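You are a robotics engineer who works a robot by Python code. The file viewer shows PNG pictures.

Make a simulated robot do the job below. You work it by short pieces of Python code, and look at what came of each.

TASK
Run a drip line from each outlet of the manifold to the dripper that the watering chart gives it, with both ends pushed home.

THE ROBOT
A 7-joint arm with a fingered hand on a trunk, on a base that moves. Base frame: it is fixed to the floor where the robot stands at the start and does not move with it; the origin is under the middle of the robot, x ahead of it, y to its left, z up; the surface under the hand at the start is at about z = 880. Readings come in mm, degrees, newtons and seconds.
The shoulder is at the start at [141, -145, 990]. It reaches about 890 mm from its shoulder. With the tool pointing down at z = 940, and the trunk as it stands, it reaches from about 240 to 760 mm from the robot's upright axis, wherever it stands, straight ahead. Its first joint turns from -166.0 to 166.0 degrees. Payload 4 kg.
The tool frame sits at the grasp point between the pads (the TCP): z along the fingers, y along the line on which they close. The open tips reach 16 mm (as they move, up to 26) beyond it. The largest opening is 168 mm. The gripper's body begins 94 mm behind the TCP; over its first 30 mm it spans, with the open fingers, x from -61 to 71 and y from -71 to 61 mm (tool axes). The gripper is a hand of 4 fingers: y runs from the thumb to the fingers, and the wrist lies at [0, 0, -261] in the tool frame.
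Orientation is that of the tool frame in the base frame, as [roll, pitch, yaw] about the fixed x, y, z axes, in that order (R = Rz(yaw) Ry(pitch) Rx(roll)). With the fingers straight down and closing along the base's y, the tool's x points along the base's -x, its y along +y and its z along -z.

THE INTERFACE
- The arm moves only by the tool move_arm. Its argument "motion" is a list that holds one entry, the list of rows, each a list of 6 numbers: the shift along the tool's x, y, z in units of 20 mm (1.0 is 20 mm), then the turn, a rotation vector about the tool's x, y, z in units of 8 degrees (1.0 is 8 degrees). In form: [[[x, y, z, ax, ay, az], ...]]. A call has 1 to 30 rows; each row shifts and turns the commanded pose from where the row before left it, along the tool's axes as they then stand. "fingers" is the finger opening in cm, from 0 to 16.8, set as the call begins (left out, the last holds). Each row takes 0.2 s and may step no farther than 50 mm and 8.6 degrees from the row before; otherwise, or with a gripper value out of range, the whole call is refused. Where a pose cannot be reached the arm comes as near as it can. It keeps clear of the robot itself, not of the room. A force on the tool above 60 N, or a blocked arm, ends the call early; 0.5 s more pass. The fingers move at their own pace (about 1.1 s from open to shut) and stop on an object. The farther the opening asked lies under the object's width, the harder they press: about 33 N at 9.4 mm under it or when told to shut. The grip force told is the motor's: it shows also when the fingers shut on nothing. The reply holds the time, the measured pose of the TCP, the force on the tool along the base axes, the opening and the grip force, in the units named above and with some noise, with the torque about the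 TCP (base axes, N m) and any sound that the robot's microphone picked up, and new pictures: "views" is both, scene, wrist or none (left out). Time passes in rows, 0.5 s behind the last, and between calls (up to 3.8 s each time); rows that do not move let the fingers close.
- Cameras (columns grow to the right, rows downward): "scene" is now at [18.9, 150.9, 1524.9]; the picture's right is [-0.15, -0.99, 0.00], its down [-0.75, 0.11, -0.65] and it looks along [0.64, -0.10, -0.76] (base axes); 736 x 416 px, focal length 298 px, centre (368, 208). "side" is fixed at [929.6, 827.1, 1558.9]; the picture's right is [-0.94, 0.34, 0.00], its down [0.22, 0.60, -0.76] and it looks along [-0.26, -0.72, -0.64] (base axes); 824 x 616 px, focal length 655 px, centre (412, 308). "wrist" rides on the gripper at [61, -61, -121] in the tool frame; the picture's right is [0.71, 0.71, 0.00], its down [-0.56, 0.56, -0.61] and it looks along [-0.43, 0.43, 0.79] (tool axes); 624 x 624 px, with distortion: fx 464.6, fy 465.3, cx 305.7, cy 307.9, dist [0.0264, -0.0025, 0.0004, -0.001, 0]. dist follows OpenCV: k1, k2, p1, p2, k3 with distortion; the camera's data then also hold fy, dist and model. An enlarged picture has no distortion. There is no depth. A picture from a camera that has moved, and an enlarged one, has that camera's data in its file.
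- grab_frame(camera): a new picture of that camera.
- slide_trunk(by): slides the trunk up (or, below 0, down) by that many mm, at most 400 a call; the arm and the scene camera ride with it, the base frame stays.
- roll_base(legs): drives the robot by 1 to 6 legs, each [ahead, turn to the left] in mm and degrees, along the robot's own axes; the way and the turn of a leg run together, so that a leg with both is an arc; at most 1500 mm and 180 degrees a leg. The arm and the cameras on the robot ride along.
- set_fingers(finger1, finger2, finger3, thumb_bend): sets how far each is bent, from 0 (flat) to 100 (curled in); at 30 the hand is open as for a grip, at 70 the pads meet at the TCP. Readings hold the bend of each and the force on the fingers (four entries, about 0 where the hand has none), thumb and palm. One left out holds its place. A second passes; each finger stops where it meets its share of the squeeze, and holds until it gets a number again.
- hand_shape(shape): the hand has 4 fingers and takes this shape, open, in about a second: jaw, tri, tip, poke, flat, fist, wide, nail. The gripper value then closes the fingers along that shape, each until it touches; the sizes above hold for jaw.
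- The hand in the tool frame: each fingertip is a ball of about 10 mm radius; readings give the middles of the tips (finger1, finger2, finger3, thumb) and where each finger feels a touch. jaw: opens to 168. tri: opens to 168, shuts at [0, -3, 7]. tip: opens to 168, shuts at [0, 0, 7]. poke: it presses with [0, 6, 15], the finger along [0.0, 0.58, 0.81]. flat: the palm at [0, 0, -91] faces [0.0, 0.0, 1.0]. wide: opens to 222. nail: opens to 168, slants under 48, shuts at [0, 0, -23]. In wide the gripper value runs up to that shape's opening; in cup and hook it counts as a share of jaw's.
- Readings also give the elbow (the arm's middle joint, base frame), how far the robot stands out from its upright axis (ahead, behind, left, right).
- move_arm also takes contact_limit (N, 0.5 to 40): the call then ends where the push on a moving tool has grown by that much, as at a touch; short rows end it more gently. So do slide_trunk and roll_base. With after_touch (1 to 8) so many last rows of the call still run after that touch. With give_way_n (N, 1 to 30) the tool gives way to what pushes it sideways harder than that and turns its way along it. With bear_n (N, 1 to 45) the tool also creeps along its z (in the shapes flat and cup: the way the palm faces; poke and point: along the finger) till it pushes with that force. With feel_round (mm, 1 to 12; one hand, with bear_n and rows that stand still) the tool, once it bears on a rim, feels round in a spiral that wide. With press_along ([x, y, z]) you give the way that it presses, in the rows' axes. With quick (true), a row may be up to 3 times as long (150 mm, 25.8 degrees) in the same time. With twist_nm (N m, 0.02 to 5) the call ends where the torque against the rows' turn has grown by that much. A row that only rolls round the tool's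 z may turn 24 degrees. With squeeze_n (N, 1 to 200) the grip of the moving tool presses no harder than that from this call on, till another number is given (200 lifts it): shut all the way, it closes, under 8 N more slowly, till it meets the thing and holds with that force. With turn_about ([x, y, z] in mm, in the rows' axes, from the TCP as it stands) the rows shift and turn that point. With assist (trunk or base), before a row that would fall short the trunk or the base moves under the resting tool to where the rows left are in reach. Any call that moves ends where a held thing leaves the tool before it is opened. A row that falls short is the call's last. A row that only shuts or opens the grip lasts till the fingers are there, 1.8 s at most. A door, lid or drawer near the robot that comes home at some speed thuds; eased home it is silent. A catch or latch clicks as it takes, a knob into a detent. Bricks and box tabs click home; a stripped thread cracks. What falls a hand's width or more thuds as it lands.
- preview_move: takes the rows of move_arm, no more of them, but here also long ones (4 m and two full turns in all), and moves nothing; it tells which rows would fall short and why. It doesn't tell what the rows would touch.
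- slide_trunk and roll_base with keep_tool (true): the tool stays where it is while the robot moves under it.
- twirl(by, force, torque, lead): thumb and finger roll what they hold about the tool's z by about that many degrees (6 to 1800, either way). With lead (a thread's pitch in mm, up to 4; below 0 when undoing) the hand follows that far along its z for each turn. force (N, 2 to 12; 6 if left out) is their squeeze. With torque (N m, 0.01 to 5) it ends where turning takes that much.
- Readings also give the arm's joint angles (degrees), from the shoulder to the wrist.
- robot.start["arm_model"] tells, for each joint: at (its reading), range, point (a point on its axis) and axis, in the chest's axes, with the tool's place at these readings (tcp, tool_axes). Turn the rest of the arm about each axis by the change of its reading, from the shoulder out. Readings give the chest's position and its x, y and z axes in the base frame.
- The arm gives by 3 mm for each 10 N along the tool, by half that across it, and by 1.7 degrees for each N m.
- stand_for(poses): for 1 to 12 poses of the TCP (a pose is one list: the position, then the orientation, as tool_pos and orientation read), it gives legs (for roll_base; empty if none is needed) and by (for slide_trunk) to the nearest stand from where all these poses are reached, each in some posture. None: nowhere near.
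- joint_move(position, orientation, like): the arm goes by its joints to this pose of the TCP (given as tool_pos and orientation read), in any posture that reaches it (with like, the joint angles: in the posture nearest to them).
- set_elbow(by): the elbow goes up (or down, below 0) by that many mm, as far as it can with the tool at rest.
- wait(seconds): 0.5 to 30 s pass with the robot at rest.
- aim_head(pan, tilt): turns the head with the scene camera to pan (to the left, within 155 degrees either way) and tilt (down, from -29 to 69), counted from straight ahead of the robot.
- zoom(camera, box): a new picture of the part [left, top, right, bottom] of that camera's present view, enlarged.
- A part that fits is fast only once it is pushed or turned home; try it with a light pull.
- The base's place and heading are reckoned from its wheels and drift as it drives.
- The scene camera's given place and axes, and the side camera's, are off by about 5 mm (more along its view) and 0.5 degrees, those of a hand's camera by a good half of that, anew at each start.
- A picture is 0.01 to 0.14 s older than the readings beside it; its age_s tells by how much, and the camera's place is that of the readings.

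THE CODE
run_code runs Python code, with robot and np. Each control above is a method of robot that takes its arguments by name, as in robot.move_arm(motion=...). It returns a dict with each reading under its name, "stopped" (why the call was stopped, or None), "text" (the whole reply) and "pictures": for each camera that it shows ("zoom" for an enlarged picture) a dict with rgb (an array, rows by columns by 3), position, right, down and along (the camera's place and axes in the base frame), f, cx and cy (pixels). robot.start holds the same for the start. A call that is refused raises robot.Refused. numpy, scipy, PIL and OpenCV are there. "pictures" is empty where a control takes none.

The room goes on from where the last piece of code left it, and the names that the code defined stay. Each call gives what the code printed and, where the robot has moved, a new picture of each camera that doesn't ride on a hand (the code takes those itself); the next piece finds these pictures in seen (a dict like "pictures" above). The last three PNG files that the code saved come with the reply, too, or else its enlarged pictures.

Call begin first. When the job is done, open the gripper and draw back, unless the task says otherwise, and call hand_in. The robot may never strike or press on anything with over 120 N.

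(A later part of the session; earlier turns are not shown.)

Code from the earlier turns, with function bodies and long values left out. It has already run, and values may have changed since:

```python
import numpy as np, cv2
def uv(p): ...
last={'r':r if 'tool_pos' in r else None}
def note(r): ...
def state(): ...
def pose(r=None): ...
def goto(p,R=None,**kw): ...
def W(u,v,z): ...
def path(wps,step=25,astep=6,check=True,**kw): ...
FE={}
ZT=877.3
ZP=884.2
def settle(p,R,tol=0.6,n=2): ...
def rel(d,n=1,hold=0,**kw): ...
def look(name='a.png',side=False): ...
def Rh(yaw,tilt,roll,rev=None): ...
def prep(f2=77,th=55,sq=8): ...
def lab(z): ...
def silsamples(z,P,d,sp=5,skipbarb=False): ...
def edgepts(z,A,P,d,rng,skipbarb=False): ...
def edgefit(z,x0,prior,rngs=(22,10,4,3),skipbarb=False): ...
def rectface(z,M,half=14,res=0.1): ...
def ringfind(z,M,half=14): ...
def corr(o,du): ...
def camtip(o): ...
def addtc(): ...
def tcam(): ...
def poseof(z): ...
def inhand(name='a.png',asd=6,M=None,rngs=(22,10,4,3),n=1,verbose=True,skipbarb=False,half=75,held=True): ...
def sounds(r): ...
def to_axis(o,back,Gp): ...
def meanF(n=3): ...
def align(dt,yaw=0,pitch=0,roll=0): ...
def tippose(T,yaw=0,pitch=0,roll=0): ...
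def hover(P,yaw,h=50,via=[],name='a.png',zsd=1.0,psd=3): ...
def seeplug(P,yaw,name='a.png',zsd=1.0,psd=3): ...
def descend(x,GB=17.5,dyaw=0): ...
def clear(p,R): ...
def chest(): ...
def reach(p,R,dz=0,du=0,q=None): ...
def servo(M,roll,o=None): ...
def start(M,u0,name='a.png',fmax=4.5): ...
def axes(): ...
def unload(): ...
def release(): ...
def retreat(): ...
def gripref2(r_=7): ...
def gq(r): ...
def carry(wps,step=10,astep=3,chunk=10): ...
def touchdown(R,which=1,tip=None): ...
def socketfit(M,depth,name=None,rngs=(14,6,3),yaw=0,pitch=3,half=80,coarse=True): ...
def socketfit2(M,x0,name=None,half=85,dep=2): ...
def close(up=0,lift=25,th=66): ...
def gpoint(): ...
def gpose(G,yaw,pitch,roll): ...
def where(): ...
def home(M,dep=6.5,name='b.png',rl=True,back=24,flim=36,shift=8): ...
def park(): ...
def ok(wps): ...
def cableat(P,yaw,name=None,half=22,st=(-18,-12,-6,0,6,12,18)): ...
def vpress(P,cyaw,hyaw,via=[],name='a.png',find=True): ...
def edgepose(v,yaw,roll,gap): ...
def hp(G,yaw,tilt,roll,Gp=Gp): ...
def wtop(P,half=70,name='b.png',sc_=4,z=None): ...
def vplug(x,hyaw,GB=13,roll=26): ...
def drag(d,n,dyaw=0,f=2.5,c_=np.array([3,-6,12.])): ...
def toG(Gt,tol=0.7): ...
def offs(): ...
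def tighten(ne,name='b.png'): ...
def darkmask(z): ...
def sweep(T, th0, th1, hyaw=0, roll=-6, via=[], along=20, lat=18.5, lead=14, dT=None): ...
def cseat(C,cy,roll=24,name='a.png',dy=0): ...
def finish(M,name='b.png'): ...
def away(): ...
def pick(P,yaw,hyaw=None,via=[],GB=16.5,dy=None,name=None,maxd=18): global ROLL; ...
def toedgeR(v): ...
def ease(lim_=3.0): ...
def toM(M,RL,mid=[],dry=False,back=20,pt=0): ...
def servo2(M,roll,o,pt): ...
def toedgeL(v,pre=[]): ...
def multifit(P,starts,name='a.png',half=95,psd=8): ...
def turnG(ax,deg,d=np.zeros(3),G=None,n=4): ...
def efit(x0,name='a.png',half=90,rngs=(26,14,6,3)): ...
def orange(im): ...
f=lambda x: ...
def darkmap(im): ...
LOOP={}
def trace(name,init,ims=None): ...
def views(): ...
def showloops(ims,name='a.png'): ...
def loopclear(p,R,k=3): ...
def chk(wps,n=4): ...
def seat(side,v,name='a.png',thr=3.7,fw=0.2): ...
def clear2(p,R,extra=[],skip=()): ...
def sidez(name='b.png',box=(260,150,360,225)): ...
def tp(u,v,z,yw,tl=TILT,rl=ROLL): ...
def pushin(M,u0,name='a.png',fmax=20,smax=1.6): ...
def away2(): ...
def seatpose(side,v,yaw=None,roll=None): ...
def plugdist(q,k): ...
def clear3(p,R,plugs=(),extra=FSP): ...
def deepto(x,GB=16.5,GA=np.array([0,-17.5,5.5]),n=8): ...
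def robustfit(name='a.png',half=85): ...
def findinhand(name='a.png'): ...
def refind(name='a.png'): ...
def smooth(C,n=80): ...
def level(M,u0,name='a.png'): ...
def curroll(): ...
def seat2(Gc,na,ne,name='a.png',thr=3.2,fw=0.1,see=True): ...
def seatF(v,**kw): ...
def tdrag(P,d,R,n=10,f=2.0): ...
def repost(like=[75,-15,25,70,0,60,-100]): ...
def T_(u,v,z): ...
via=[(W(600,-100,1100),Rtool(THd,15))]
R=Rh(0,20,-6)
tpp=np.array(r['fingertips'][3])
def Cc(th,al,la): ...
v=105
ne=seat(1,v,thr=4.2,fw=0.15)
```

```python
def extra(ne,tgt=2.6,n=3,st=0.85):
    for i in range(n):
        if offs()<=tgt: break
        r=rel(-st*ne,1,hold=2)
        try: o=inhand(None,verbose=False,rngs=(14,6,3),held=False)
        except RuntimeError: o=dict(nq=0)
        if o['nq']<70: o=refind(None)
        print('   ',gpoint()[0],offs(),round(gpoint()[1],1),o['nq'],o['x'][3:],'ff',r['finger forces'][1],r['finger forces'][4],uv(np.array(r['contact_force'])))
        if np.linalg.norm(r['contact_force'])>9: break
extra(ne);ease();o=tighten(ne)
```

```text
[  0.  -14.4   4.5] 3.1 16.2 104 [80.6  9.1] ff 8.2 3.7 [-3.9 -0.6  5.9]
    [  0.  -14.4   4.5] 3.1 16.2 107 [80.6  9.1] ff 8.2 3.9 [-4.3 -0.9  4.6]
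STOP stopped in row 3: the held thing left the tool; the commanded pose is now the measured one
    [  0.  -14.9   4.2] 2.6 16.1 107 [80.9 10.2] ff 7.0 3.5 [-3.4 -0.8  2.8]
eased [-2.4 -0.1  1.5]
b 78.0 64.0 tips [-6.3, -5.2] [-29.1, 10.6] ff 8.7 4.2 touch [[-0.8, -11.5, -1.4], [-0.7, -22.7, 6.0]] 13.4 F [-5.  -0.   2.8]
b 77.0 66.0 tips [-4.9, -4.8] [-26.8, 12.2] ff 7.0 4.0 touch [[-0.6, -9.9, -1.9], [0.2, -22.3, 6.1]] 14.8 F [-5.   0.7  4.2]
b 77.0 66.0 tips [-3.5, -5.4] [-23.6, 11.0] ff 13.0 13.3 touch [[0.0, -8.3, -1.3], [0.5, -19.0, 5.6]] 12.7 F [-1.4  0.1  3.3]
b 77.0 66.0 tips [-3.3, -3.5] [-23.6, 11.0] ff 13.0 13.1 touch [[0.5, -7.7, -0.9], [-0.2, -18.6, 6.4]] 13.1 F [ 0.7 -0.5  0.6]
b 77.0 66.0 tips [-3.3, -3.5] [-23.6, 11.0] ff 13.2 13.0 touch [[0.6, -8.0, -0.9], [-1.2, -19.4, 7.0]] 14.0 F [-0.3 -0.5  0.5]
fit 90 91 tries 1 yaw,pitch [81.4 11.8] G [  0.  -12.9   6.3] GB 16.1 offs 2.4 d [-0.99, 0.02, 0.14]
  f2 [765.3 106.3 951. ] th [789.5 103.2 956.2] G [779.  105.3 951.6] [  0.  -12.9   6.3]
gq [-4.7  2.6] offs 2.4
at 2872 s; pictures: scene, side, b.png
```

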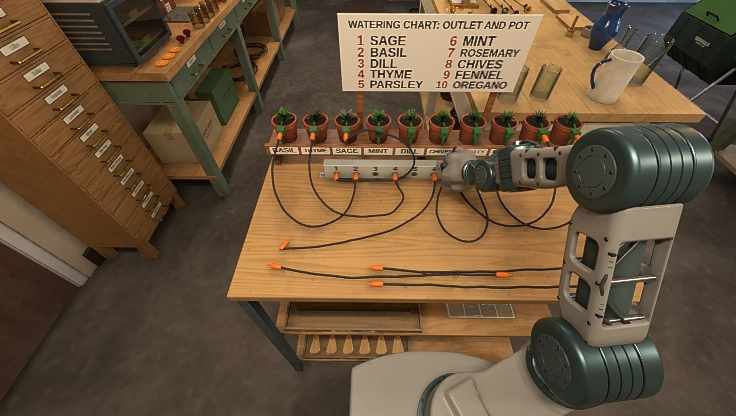

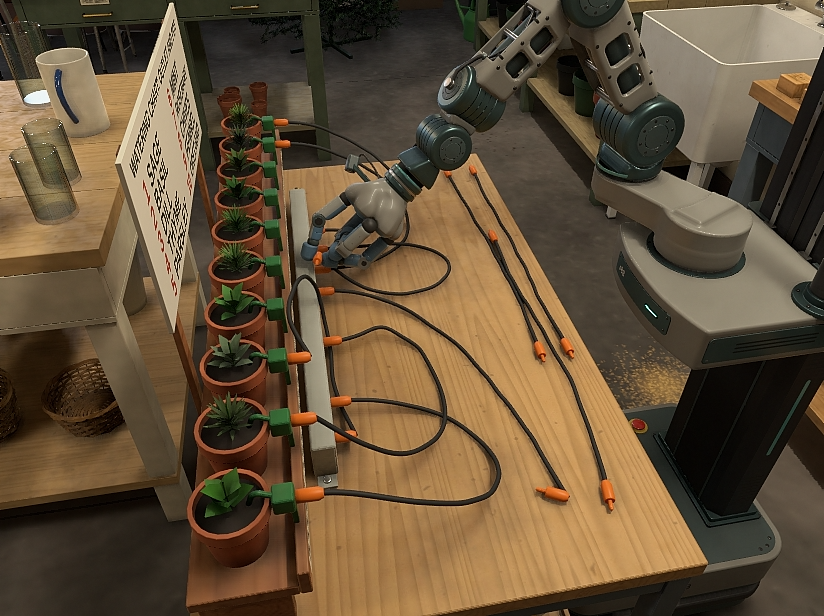

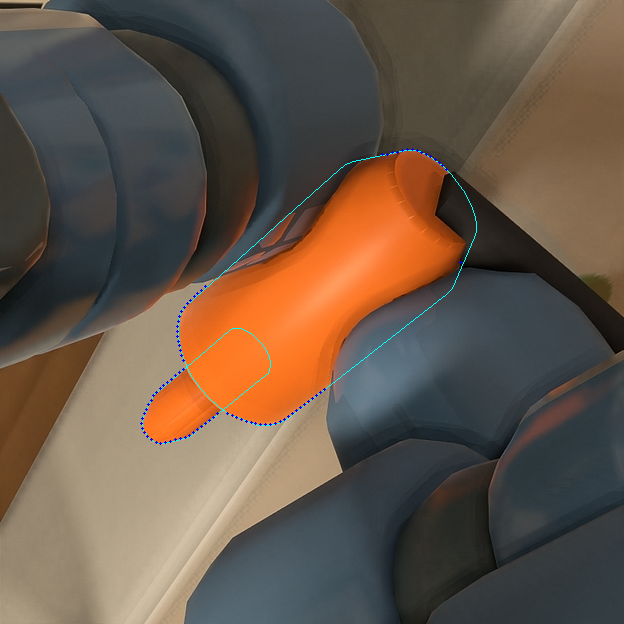

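```python
M=FE['D6'];print(uv(M))
mid=[gpose(W(745,105,980),65,10,38),gpose(W(740,110,1015),30,8,20)]
for RL in (0,4,8):
  for pt in (4,8):
    print(RL,pt);toM(M,RL,mid,dry=True,pt=pt)
```

```text
[ 828.   113.9 1017.3]
0 4
[(75.9, (0, -58, -45), 'drip'), (74.1, (-40, 0, -42), 'drip'), (47.1, (-40, 0, -42), 'drip'), (29.6, (-28, 0, -33), 'drip'), (8.6, (-16, 0, -25), 'drip')] OK
0 8
[(75.9, (0, -58, -45), 'drip'), (74.1, (-40, 0, -42), 'drip'), (49.7, (-40, 0, -42), 'drip'), (31.3, (-28, 0, -33), 'drip'), (8.2, (-16, 0, -25), 'drip')] OK
4 4
[(75.9, (0, -58, -45), 'drip'), (74.1, (-40, 0, -42), 'drip'), (46.4, (-40, 0, -42), 'drip'), (28.9, (-28, 0, -33), 'drip'), (7.7, (-16, 0, -25), 'drip')] OK
4 8
[(75.9, (0, -58, -45), 'drip'), (74.1, (-40, 0, -42), 'drip'), (48.9, (-40, 0, -42), 'drip'), (30.5, (-28, 0, -33), 'drip'), (7.3, (-16, 0, -25), 'drip')] OK
8 4
[(75.9, (0, -58, -45), 'drip'), (74.1, (-40, 0, -42), 'drip'), (45.4, (-40, 0, -42), 'drip'), (28.0, (-28, 0, -33), 'drip'), (6.6, (-16, 0, -25), 'drip')] OK
8 8
[(75.9, (0, -58, -45), 'drip'), (74.1, (-40, 0, -42), 'drip'), (48.0, (-40, 0, -42), 'drip'), (29.7, (-28, 0, -33), 'drip'), (6.3, (-16, 0, -25), 'drip')] OK
at 2872 s; pictures: scene, side
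```

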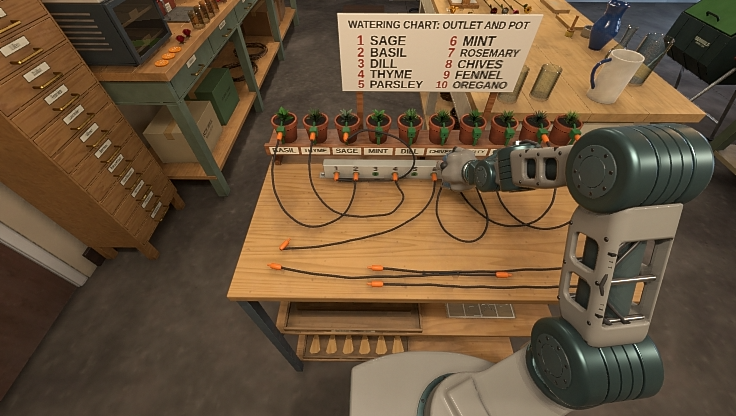

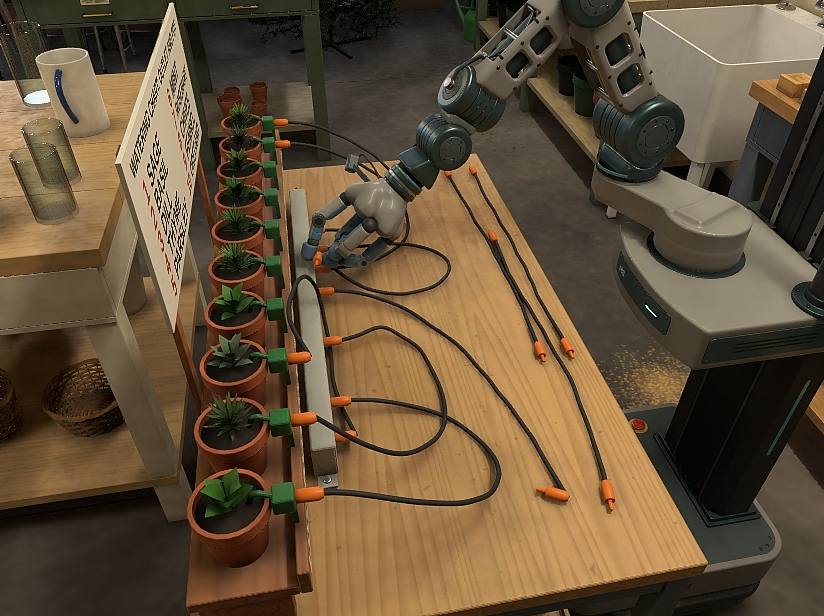

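```python
RL=2;pt=5
o=toM(M,RL,mid,pt=pt);print(o['hs'],uv(o['hole']-M),offs())
sidez('c.png',(240,160,480,340))
```

```text
[(75.9, (0, -58, -45), 'drip'), (74.1, (-40, 0, -42), 'drip'), (47.4, (-40, 0, -42), 'drip'), (29.7, (-28, 0, -33), 'drip'), (8.0, (-16, 0, -25), 'drip')] OK
  c [759.5 127.7 997. ] ff 12.8 12.7 13.7 [-6.2  3. ] F [-0.1  0.3 -0.9]
  c [ 768.3  123.1 1020.2] ff 12.4 12.3 12.7 [-6.5  3.6] F [-0.2  0.3 -0.6]
  c [ 784.9  115.9 1021.3] ff 12.2 12.2 12.7 [-5.7  3. ] F [0.2 0.2 0.8]
  c [ 808.3  114.5 1017.2] ff 12.3 12.1 13.8 [-5.6  2.5] F [-0.6  0.5 -0.7]
inhand tip [-27.9 -11.7  11. ] yaw,pitch [0.6 4.6] GB 16.9 G-c [0.5 1.2 3. ] n 88 88
 hole-M [-0.  -0.2 -1.6] 0.88 tip-hole [-19.5   1.6   0.1]
0.8820990920066833 [-0.  -0.2 -1.6] 2.4
at 2881 s; pictures: scene, side, b.png, c.png
```

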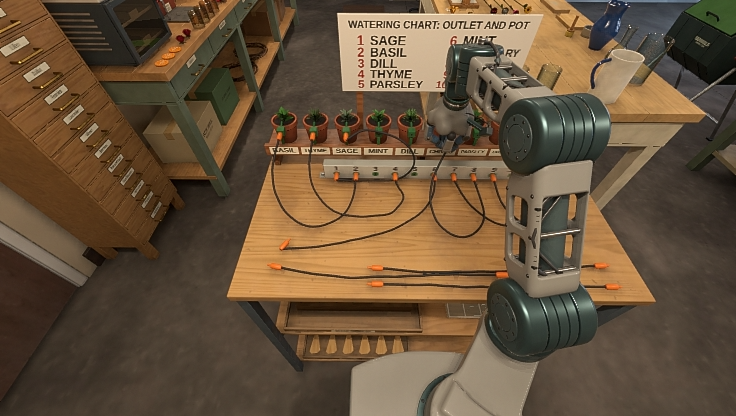

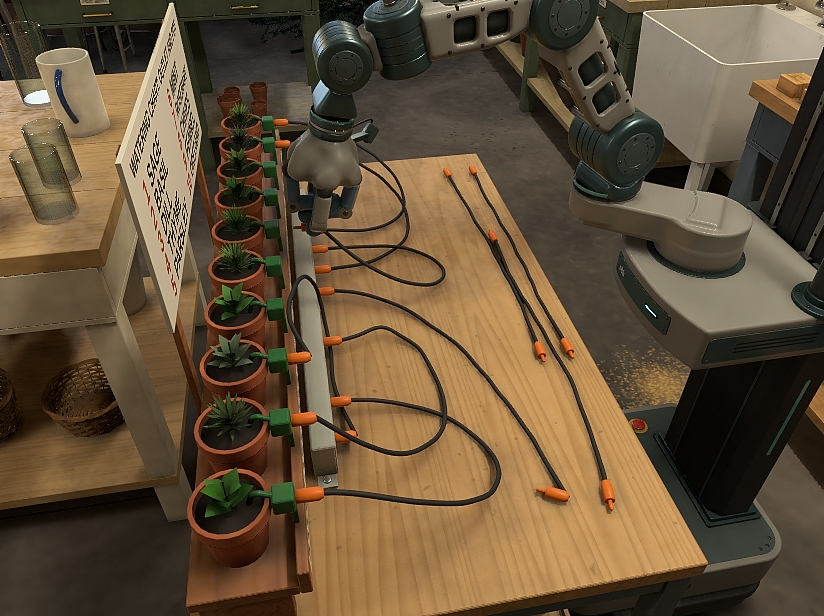

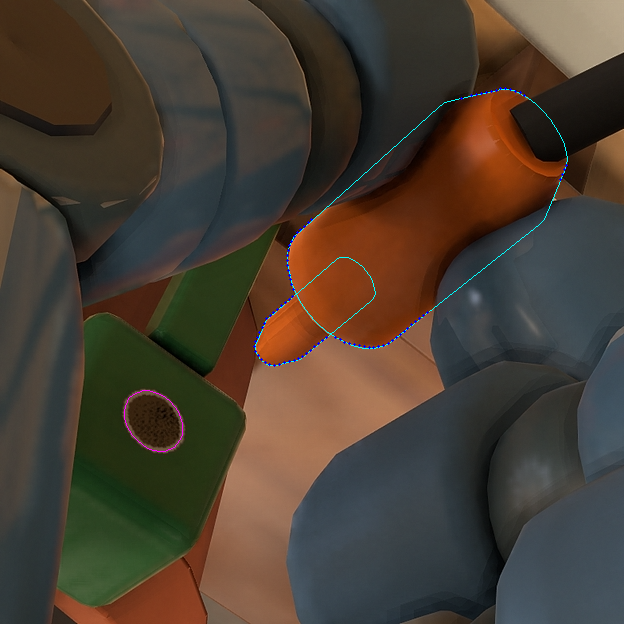

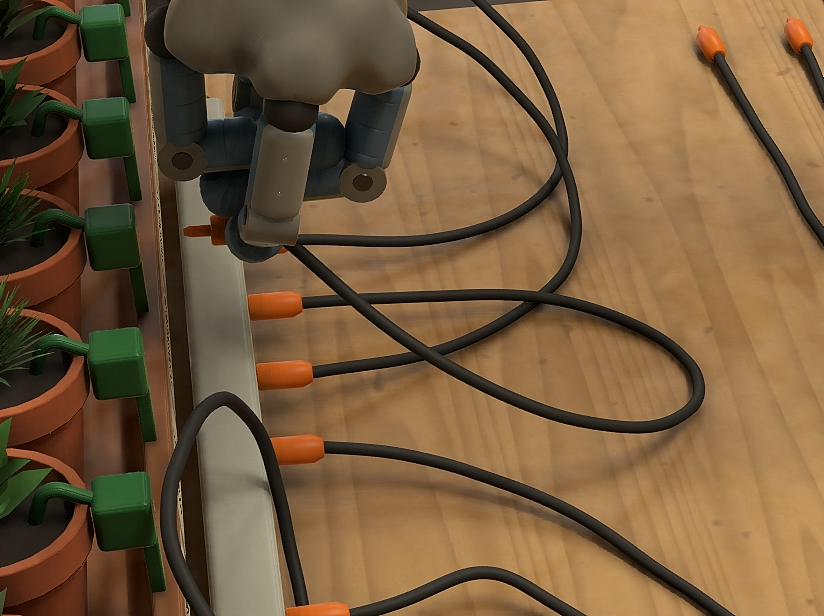

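```python
o,u0=servo2(M,RL,o,pt); o,dep=level(M,u0,name='b.png')
```

```text
tip-hole [-8.8 -0.1  1.4] 0.89 111 [0.6 4.8]
  tip-hole [-4.3  0.1 -0.2] 0.82 109 [0.7 4.6]
b 76.0 66.0 tips [-2.1, -2.8] [-23.6, 11.0] ff 12.3 11.4 touch [[-0.1, -7.2, -0.4], [-0.1, -19.1, 5.4]] 13.2 F [-1.6  0.6  0.7]
  depth [1.4 1.  0.2] [2.2 4.4] 73 [-1.2  0.5  0.2]
  depth [ 1.6  1.4 -2.2] [1.7 5.4] 74 [-2.4  1.3  0.9]
  depth [ 2.5 -0.1 -0.3] [2.1 5.5] 76 [-5.3  0.5 -0.2]
  depth [ 5.2 -0.3 -1.1] [3.2 5.3] 75 [-5.5  2.   0.3]
  depth [ 4.9 -0.1 -1.1] [2.1 3.4] 68 [-4.8 -0.4  0.3]
  depth [ 6.   1.  -0.7] [0.4 0.9] 68 [-2.4 -1.9 -1.4]
at 2895 s; pictures: scene, side, b.png
```

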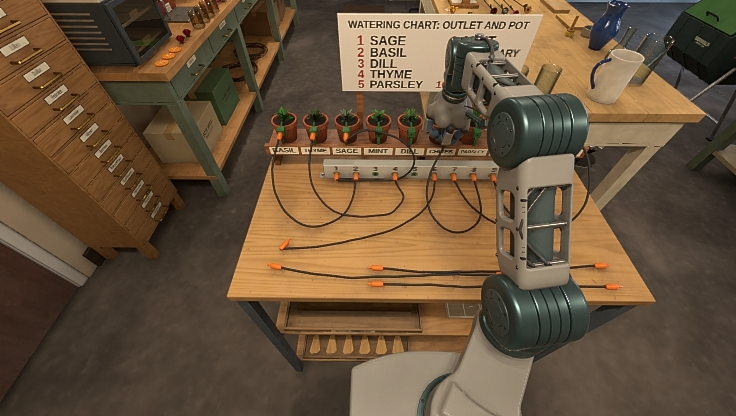

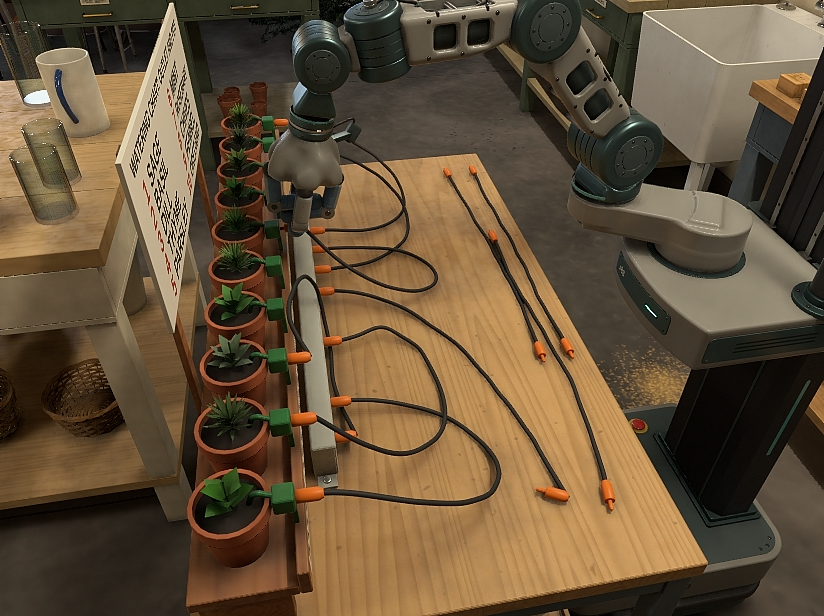

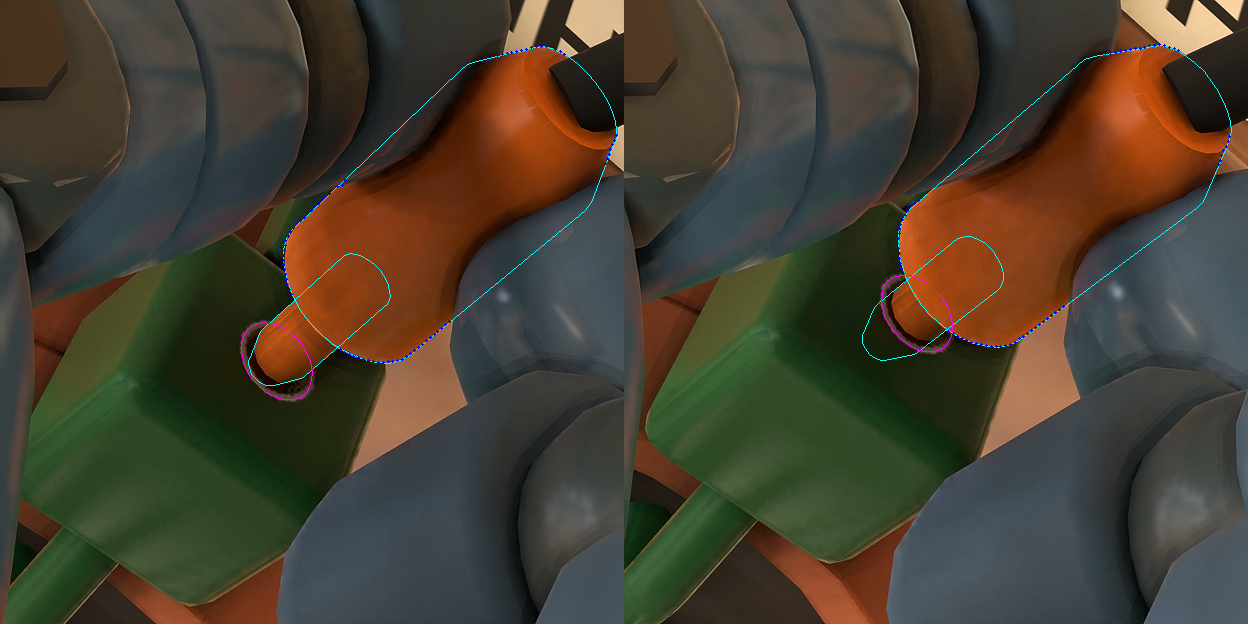

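```python
o,dep,snap=pushin(M,2.0);print(dep,snap)
```

```text
b 76.0 66.0 tips [-1.1, -2.8] [-23.6, 11.0] ff 10.5 11.6 touch [[0.5, -6.2, -0.6], [0.3, -19.5, 5.8]] 14.8 F [-3.  -0.3 -0.7]
  depth [ 6.4  0.9 -0.8] [0.4 1. ]
  depth [6.8 0.2 0.5] slip [-0.1 -0.  -0.4] [-0.3  1.2] F [-5.8 -0.8 -0.5] ff [0.0, 10.4] [-5.6  3.3] [] 62
  depth [ 7.6 -0.1 -0.7] slip [-0.7  0.  -0.8] [-0.1 -0.7] F [-8.5 -0.9 -1. ] ff [0.0, 10.4] [-6.   2.5] [] 62
  depth [ 8.4  0.9 -1.3] slip [-1.2  0.  -0.3] [ 0.5 -0.6] F [-9.9 -0.6 -0.6] ff [0.1, 10.7] [-6.2  2.8] [] 64
  depth [ 8.8  0.1 -1. ] slip [-2.7  0.1  0. ] [ 0.9 -0.5] F [-11.   -0.9  -0.3] ff [0.0, 11.0] [-6.9  2.5] [] 65
8.812812178269413 False
at 2904 s; pictures: scene, side, a.png
```

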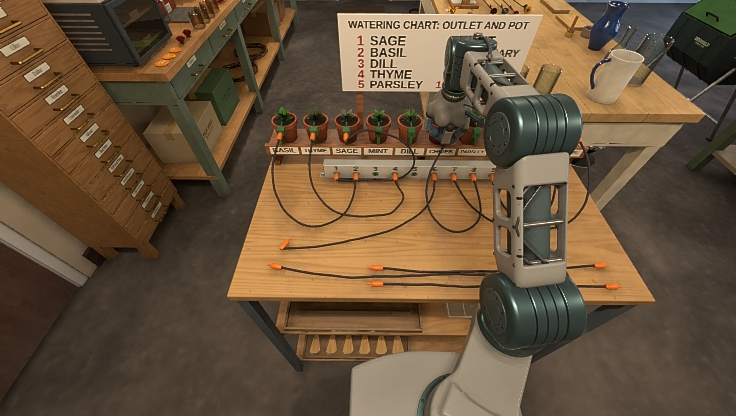

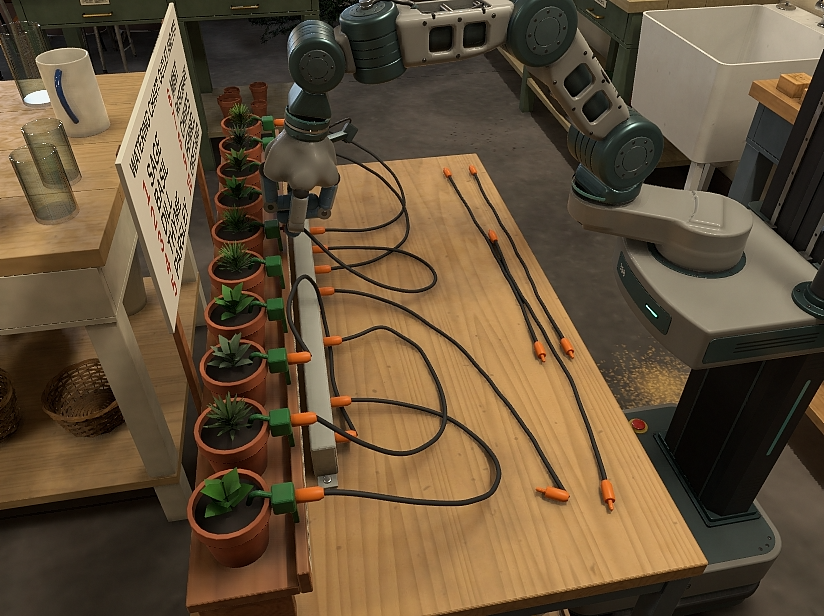

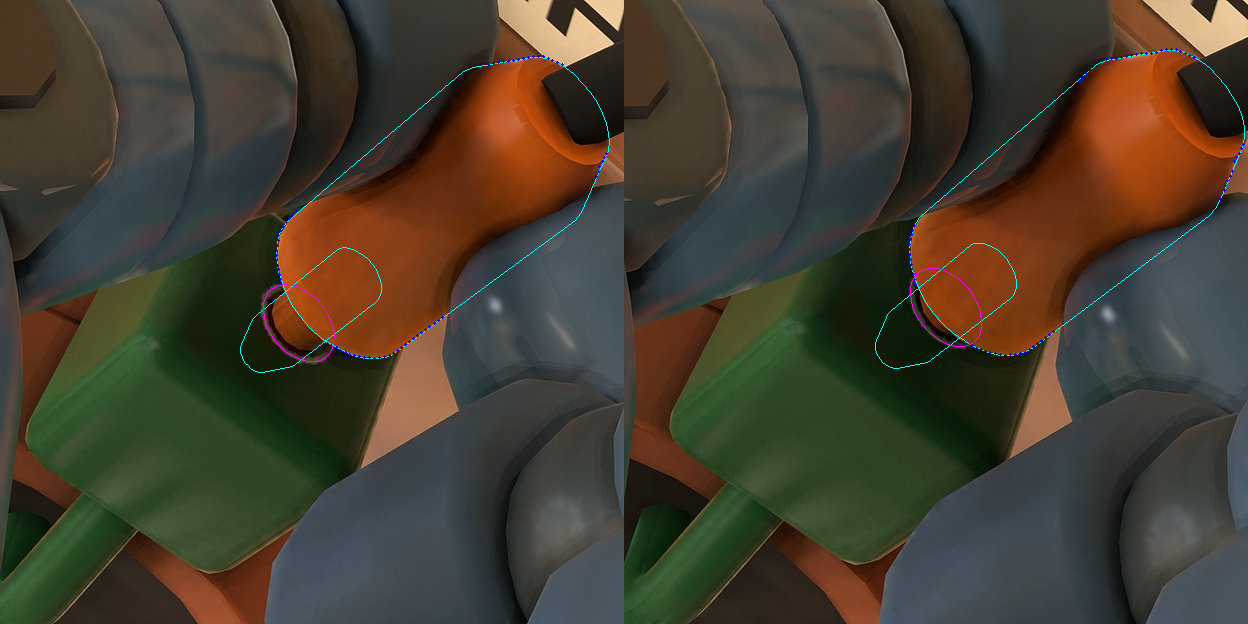

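```python
snap=home(M,dep,shift=10)
```

```text
socket: face-M [-3.8 -0.1 -0.3] yaw,pitch [0.6 0.7] n 119 119
  to taper [ 0.2 -1.8 -4.7]
b 76.0 68.0 tips [-1.9, -3.2] [-22.3, 11.5] ff 9.0 10.5 touch [[-2.4, -7.4, 0.8], [-3.6, -17.0, 7.8]] 11.9 F [-2.2 -1.4  0.6]
   [ 0.4  0.4 -0.2] F [-7.5 -1.5  0.4] [0.0, 10.6] 12.4 []
   [ 2.2  0.9 -0.7] F [-13.5  -1.6   0.4] [0.0, 12.5] 12.8 []
   [ 6.1 -0.2 -0.5] F [-9.2 -1.1 -0. ] [0.1, 12.0] 12.0 ['heard: snap']
   [ 6.1 -0.5  1.5] F [-16.8   0.2   0.6] [0.0, 14.7] 12.3 []
socket: face-M [-0.6 -0.8  0. ] yaw,pitch [1.3 0.9] n 129 126
SNAP
at 2927 s; pictures: scene, side, b.png
```

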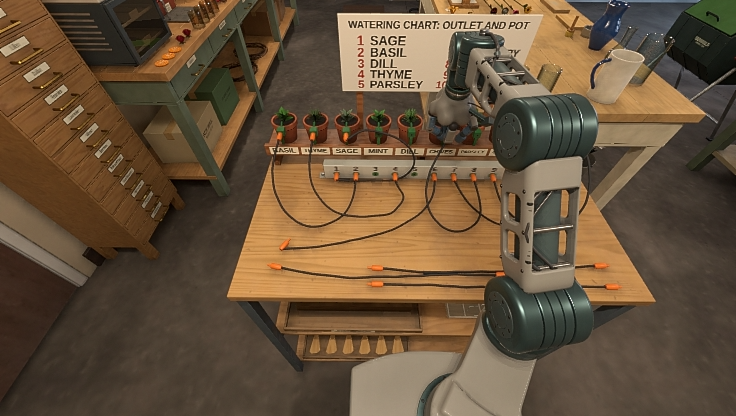

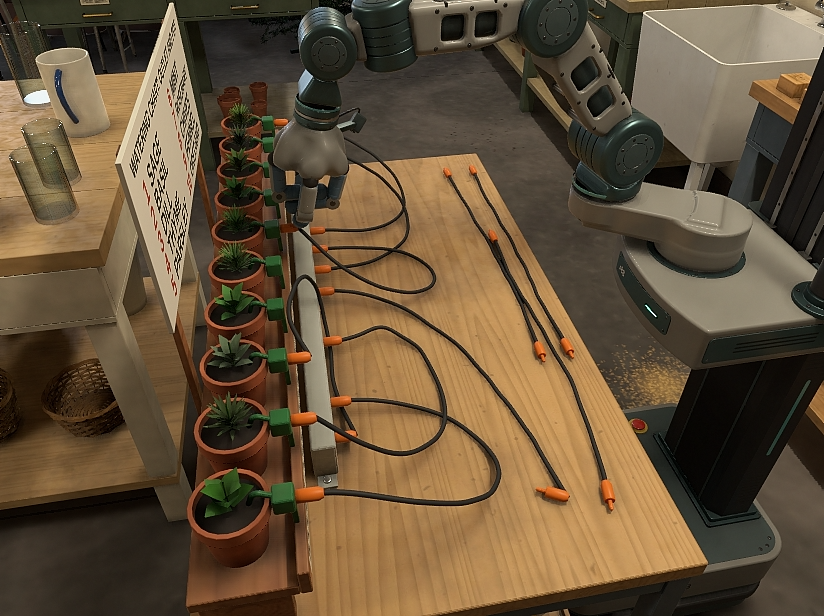

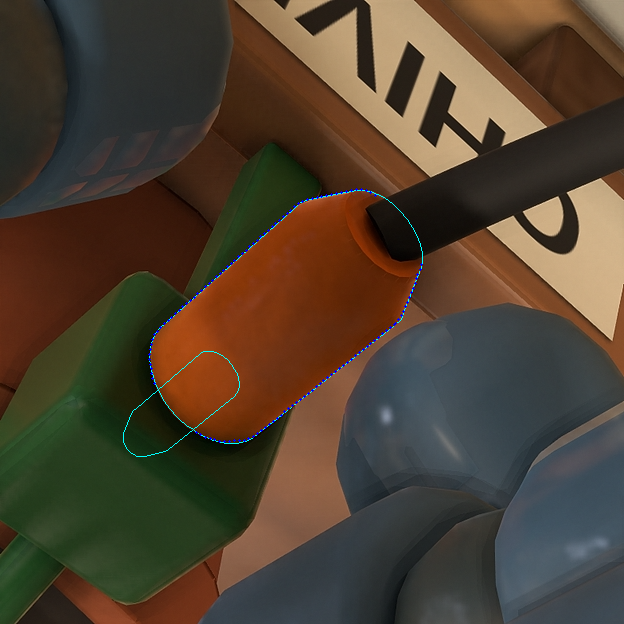

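```python
away2();park();print(last['r']['joint angles']);z=look('a.png')
print({k:len(v_) for k,v_ in LOOP.items()})
```

```text
[79.8, -33.5, 13.4, 83.9, -10.5, 67.7, -95.6]
{'c9': 80, 'c2': 80, 'c4': 80, 'c1': 80, 'c7': 80, 'c6': 80}
at 2935 s; pictures: scene, side, a.png
```

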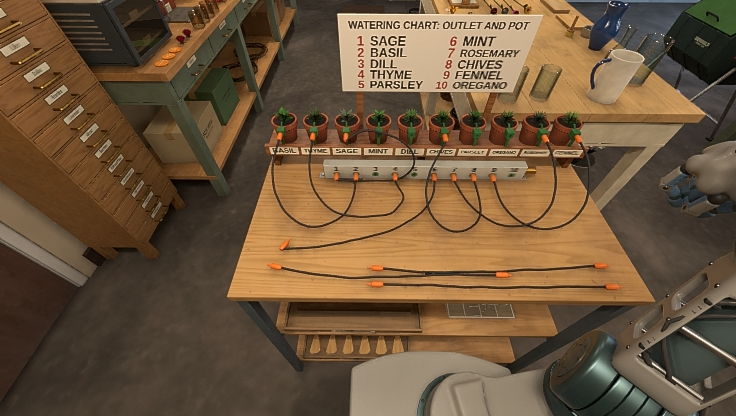

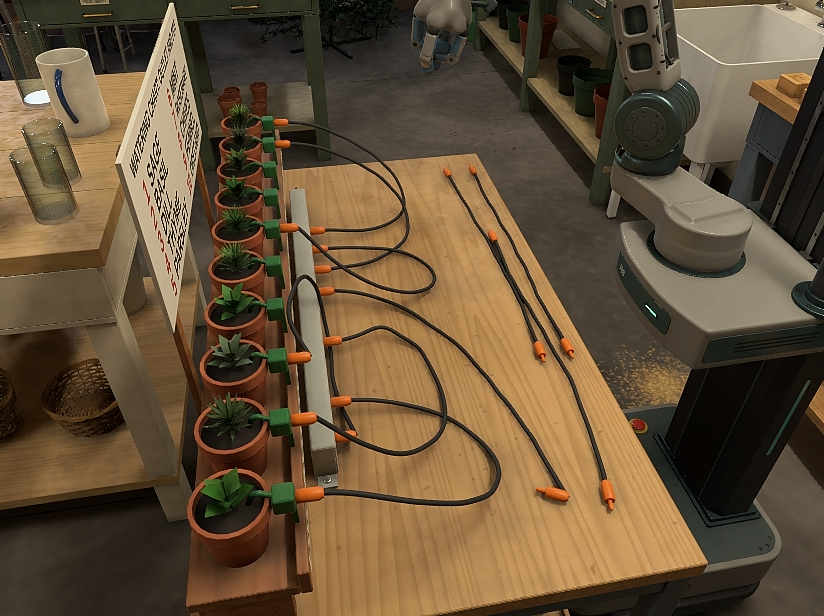

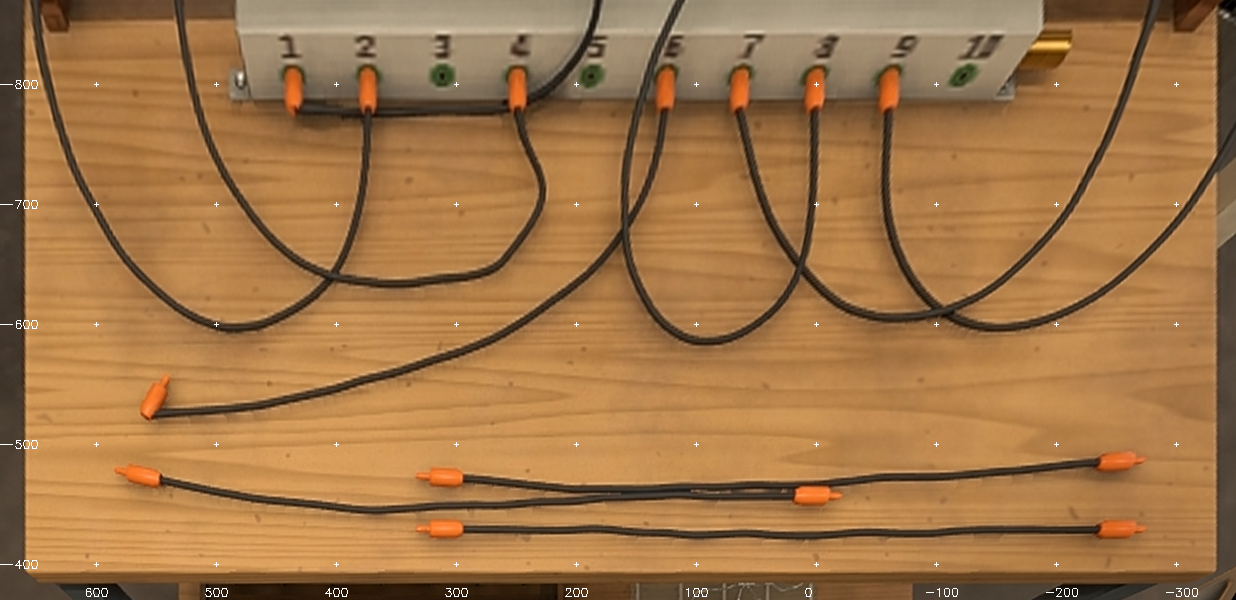

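```python
ims=views()
trace('c8',[(752,11,902),(690,8,897),(630,20,890),(580,70,885),(590,125,890),(650,150,920),(730,140,975),(797,114,1017)],ims)
showloops(ims,'a.png')
for k in ('c1','c8','c4','c2','c7','c9'): print(k,[tuple(int(b) for b in uv(a)) for a in LOOP[k][::6]])
for nm in ('M5','M3','M10','D7','D5','D4','D8'):
    M=FE[nm]
    for RL in (-15,-8,0,8):
        w_=tippose(M+W(8,0,0),0,5,RL);w0=tippose(M+W(-40,0,4),0,5,RL)
        print(nm,RL,clear(*w_),loopclear(*w_,2),loopclear(*w0,1))
```

```text
c8 len 516 [(752, 11, 902), (682, 10, 891), (635, 19, 886), (606, 42, 883), (590, 70, 881), (586, 95, 880), (595, 122, 883), (621, 152, 893), (672, 167, 919), (746, 154, 967)]
c1 [(757, 431, 902), (775, 356, 883), (779, 302, 881), (777, 263, 882), (777, 231, 895), (781, 206, 922), (785, 198, 955), (789, 208, 984), (797, 213, 992), (809, 214, 986), (815, 234, 1000), (815, 281, 1027), (814, 342, 1034), (804, 393, 1020)]
c8 [(752, 11, 902), (697, 9, 893), (656, 13, 888), (626, 24, 885), (606, 42, 883), (593, 63, 881), (586, 83, 880), (587, 102, 881), (595, 122, 883), (612, 145, 890), (643, 162, 903), (690, 167, 930), (746, 154, 967), (791, 121, 1009)]
c4 [(756, 250, 902), (719, 238, 898), (685, 241, 890), (654, 266, 882), (633, 295, 880), (629, 335, 881), (629, 373, 886), (637, 410, 896), (651, 442, 912), (669, 466, 937), (693, 481, 962), (723, 490, 985), (758, 493, 1003), (794, 493, 1015)]
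c2 [(757, 371, 902), (717, 376, 895), (682, 383, 889), (653, 395, 884), (630, 413, 881), (612, 436, 880), (599, 462, 881), (593, 489, 885), (597, 520, 896), (614, 551, 916), (644, 578, 942), (687, 592, 972), (739, 593, 999), (792, 589, 1015)]
c7 [(757, 71, 902), (721, 57, 892), (686, 44, 890), (657, 28, 889), (634, 6, 885), (617, -19, 882), (605, -49, 882), (600, -81, 888), (603, -112, 900), (617, -139, 918), (643, -160, 941), (682, -172, 967), (733, -175, 992), (791, -171, 1014)]
c9 [(757, -48, 902), (714, -48, 895), (678, -56, 887), (647, -72, 882), (622, -94, 879), (604, -121, 879), (595, -149, 884), (594, -177, 893), (601, -204, 905), (615, -228, 920), (642, -249, 940), (685, -267, 966), (740, -278, 993), (793, -270, 1014)]
M5 -15 (0.1, (-28, 0, -33), 'manifold') [(-5, 'c1', (-28, 0, -33)), (4, 'c8', (0, -52, -70))] [(8, 'c8', (0, -40, -15))]
M5 -8 (-0.1, (-28, 0, -33), 'manifold') [(-9, 'c1', (-40, 0, -42)), (-4, 'c8', (0, -52, -70))] [(5, 'c8', (0, -40, -15))]
M5 0 (-1.3, (-28, 0, -33), 'manifold') [(-11, 'c1', (-40, 0, -42)), (-9, 'c8', (0, -52, -70))] [(1, 'c8', (0, -40, -15))]
M5 8 (-3.2, (-28, 0, -33), 'manifold') [(-11, 'c1', (-44, 0, -70)), (-3, 'c8', (0, -58, -45))] [(-2, 'c8', (0, -40, -15))]
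M3 -15 (0.1, (-28, 0, -33), 'manifold') [(3, 'c1', (0, -24, 11)), (15, 'c4', (0, -40, -15))] [(29, 'c4', (0, -40, -15))]
M3 -8 (-0.1, (-28, 0, -33), 'manifold') [(4, 'c1', (0, -24, 11)), (19, 'c4', (0, -40, -15))] [(32, 'c4', (0, -40, -15))]
M3 0 (-1.3, (-28, 0, -33), 'manifold') [(6, 'c1', (0, -24, 11)), (21, 'c2', (0, 20, -20))] [(32, 'c2', (0, 20, -20))]
M3 8 (-3.2, (-28, 0, -33), 'manifold') [(7, 'c1', (0, -24, 11)), (16, 'c2', (0, 20, -20))] [(26, 'c2', (0, 20, -20))]
M10 -15 (0.1, (-28, 0, -33), 'manifold') [(-11, 'c7', (0, -43, -112)), (32, 'c9', (0, 20, -20))] [(-5, 'c7', (0, -52, -70))]
M10 -8 (-0.1, (-28, 0, -33), 'manifold') [(2, 'c7', (0, -43, -112)), (27, 'c9', (0, 20, -20))] [(-1, 'c7', (0, -52, -70))]
M10 0 (-1.3, (-28, 0, -33), 'manifold') [(18, 'c7', (0, -52, -70)), (21, 'c9', (0, 20, -20))] [(10, 'c7', (0, -52, -70))]
M10 8 (-3.2, (-28, 0, -33), 'manifold') [(15, 'c9', (0, 20, -20)), (25, 'c7', (0, -52, -70))] [(16, 'c7', (0, -58, -45))]
D7 -15 (12.8, (-16, 0, -25), 'drip') [(58, 'c8', (0, 46, -38)), (120, 'c9', (0, -24, 11))] [(73, 'c8', (0, 46, -38))]
D7 -8 (12.3, (-16, 0, -25), 'drip') [(49, 'c8', (0, 46, -38)), (120, 'c9', (0, -24, 11))] [(66, 'c8', (0, 46, -38))]
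D7 0 (11.1, (-16, 0, -25), 'drip') [(39, 'c8', (0, 46, -38)), (121, 'c9', (0, -24, 11))] [(57, 'c8', (0, 46, -38))]
D7 8 (9.4, (-16, 0, -25), 'drip') [(29, 'c8', (0, 46, -38)), (122, 'c9', (0, -24, 11))] [(49, 'c8', (0, 46, -38))]
D5 -15 (12.8, (-16, 0, -25), 'drip') [(12, 'c1', (0, -24, 11)), (35, 'c8', (0, -58, -45))] [(24, 'c1', (0, -24, 11))]
D5 -8 (12.3, (-16, 0, -25), 'drip') [(13, 'c1', (0, -24, 11)), (43, 'c8', (0, -58, -45))] [(25, 'c1', (0, -24, 11))]
D5 0 (11.1, (-16, 0, -25), 'drip') [(15, 'c1', (0, -24, 11)), (50, 'c8', (0, -40, -15))] [(27, 'c1', (0, -24, 11))]
D5 8 (9.4, (-16, 0, -25), 'drip') [(12, 'c1', (0, 20, -20)), (54, 'c8', (0, -40, -15))] [(28, 'c1', (0, -24, 11))]
D4 -15 (12.8, (-16, 0, -25), 'drip') [(-2, 'c1', (0, -40, -15)), (110, 'c8', (0, -58, -45))] [(37, 'c1', (-28, 0, -33))]
D4 -8 (12.3, (-16, 0, -25), 'drip') [(-1, 'c1', (0, -2, -3)), (114, 'c4', (0, -24, 11))] [(36, 'c1', (-28, 0, -33))]
D4 0 (11.1, (-16, 0, -25), 'drip') [(-2, 'c1', (0, 20, -20)), (116, 'c4', (0, -24, 11))] [(35, 'c1', (-28, 0, -33))]
D4 8 (9.4, (-16, 0, -25), 'drip') [(-5, 'c1', (0, 20, -20)), (114, 'c4', (0, 46, -38))] [(33, 'c1', (-28, 0, -33))]
D8 -15 (12.8, (-16, 0, -25), 'drip') [(35, 'c7', (0, -58, -45)), (112, 'c9', (0, -24, 11))] [(51, 'c7', (0, -58, -45))]
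D8 -8 (12.3, (-16, 0, -25), 'drip') [(43, 'c7', (0, -58, -45)), (113, 'c9', (0, -24, 11))] [(59, 'c7', (0, -58, -45))]
D8 0 (11.1, (-16, 0, -25), 'drip') [(53, 'c7', (0, -58, -45)), (115, 'c9', (0, -24, 11))] [(64, 'c7', (0, -40, -15))]
D8 8 (9.4, (-16, 0, -25), 'drip') [(59, 'c7', (0, -40, -15)), (114, 'c8', (0, 46, -38))] [(68, 'c7', (0, -40, -15))]
at 2935 s; pictures: a.png
```

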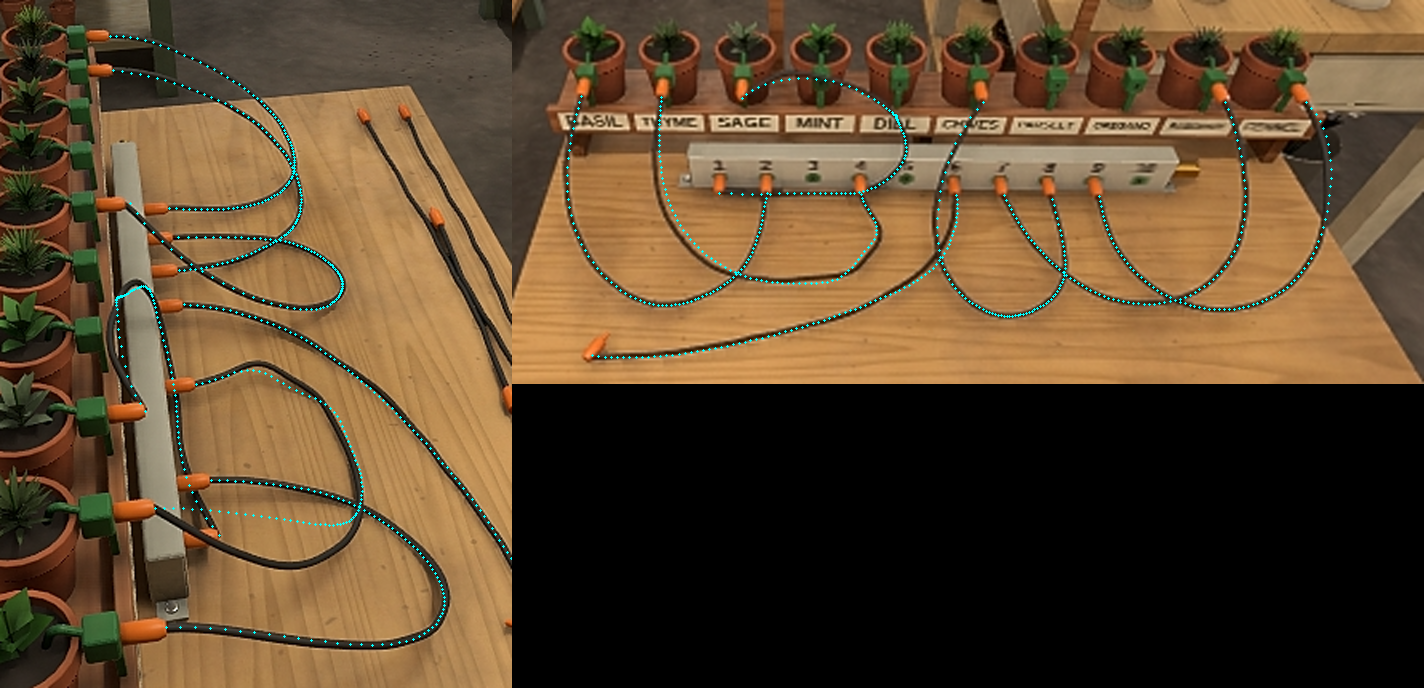

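```python
def thumbmode(yaw=0):
    global R,tpp
    rel([0,0,0],1,squeeze_n=200);note(robot.set_fingers(thumb_bend=50));r=state()
    R=Rh(yaw,20,-6);tpp=np.array(r['fingertips'][3]);tpp[0]=0
def thumbdown(u,v,up=1.2):
    goto(*T_(u,v,900));state();settle(*T_(u,v,900),tol=1.2,n=1)
    r=rel([0,0,-14],12,contact_limit=2);r=rel([0,0,up],1,hold=1)
    zc=uv(pose()[0]+pose()[1]@tpp)[2];print('zc',zc,r['finger forces']);return zc
def thumbgo(pp,zc,lim=5):
    r=path([T_(u,v,zc) for u,v in pp],step=5,contact_limit=lim)
    print(uv(pose()[0]+pose()[1]@tpp),r['finger forces'],uv(np.array(r['contact_force'])));return r
thumbmode(0)
wps=via+[(W(540,150,1060),R),T_(470,290,935)]
if chk(wps):
    path(wps);state();wtop(W(475,315,ZT),70,'b.png',4,z=ZP-2)
    x=seeplug(W(473,310,ZP),90,'a.png')
```

```text
((220.4, (-40, 0, -42), 'drip'), (140, 'c7', (0, -24, 11)))
    ((193.5, (40, 0, -39), 'table'), (158, 'c8', (0, -24, 11)))
    ((80.1, (40, 0, -39), 'table'), (97, 'c6', (0, -24, 11)))
OK
plug [470.5 321.6 885.3] [86.4  0.1] q 0.92 193 193 j [31.2, -108.6, -5.0, 138.4, 21.2, 33.9, -27.4]
at 2944 s; pictures: scene, side, b.png, a.png
```

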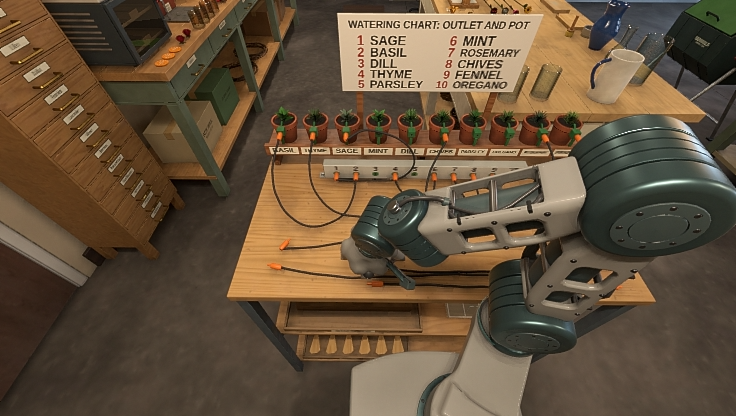

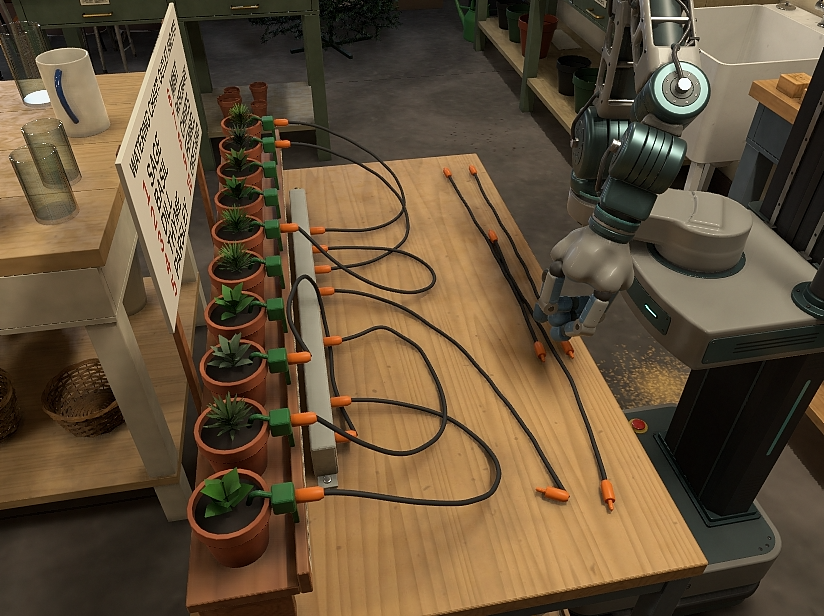

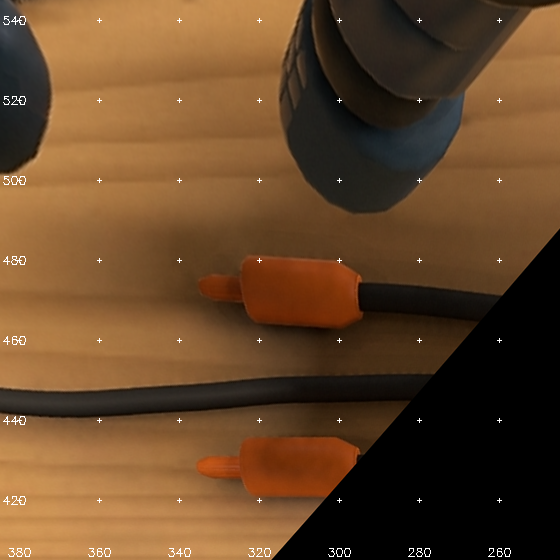

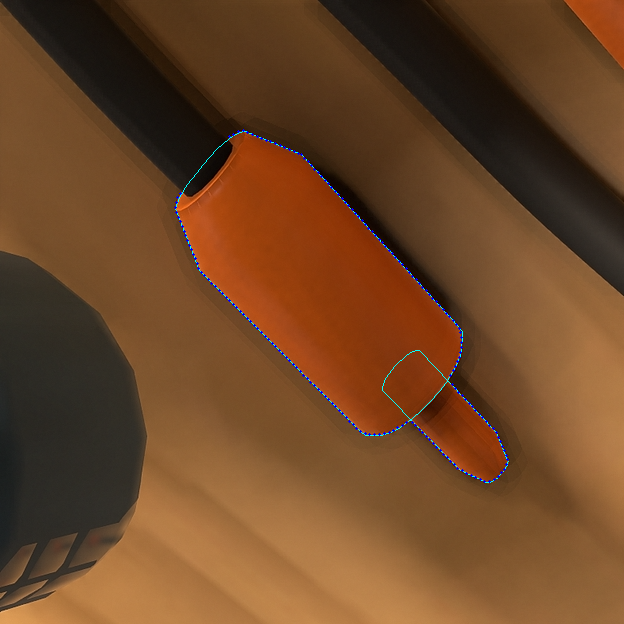

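```python
T=np.array([469,295.])
goto(*T_(458.5,338,930));zc=thumbdown(458.5,338)
pp=[tuple(Cc(t,al,-12.5)) for t,al in ((82,36),(72,34),(60,33),(48,32),(38,32),(30,32))];print(np.round(pp))
thumbgo(pp,zc);rel(W(-1,2,0),1);rel([0,0,40],3);goto(*T_(470,285,935));state()
wtop(W(480,310,ZT),70,'b.png',4,z=ZP-2)
x=seeplug(W(482,303,ZP),35,'a.png')
```

```text
STOP stopped in row 9: the force on the tool changed by as much as was asked; the commanded pos
zc 892.2395992972282 [0.0, 0.0, 0.1, 0.0, 0.0, 0.0]
[[462. 332.]
 [468. 331.]
 [475. 330.]
 [481. 327.]
 [487. 325.]
 [490. 322.]]
[491.3 320.2 892.2] [0.1, 0.0, 0.0, 0.0, 0.0, 0.1] [-0.   0.2  0.1]
plug [496.9 312.1 884. ] [75.1  0.1] q 0.67 133 133 j [33.9, -110.4, -3.9, 137.7, 21.8, 33.0, -28.4]
at 2955 s; pictures: scene, side, b.png, a.png
```

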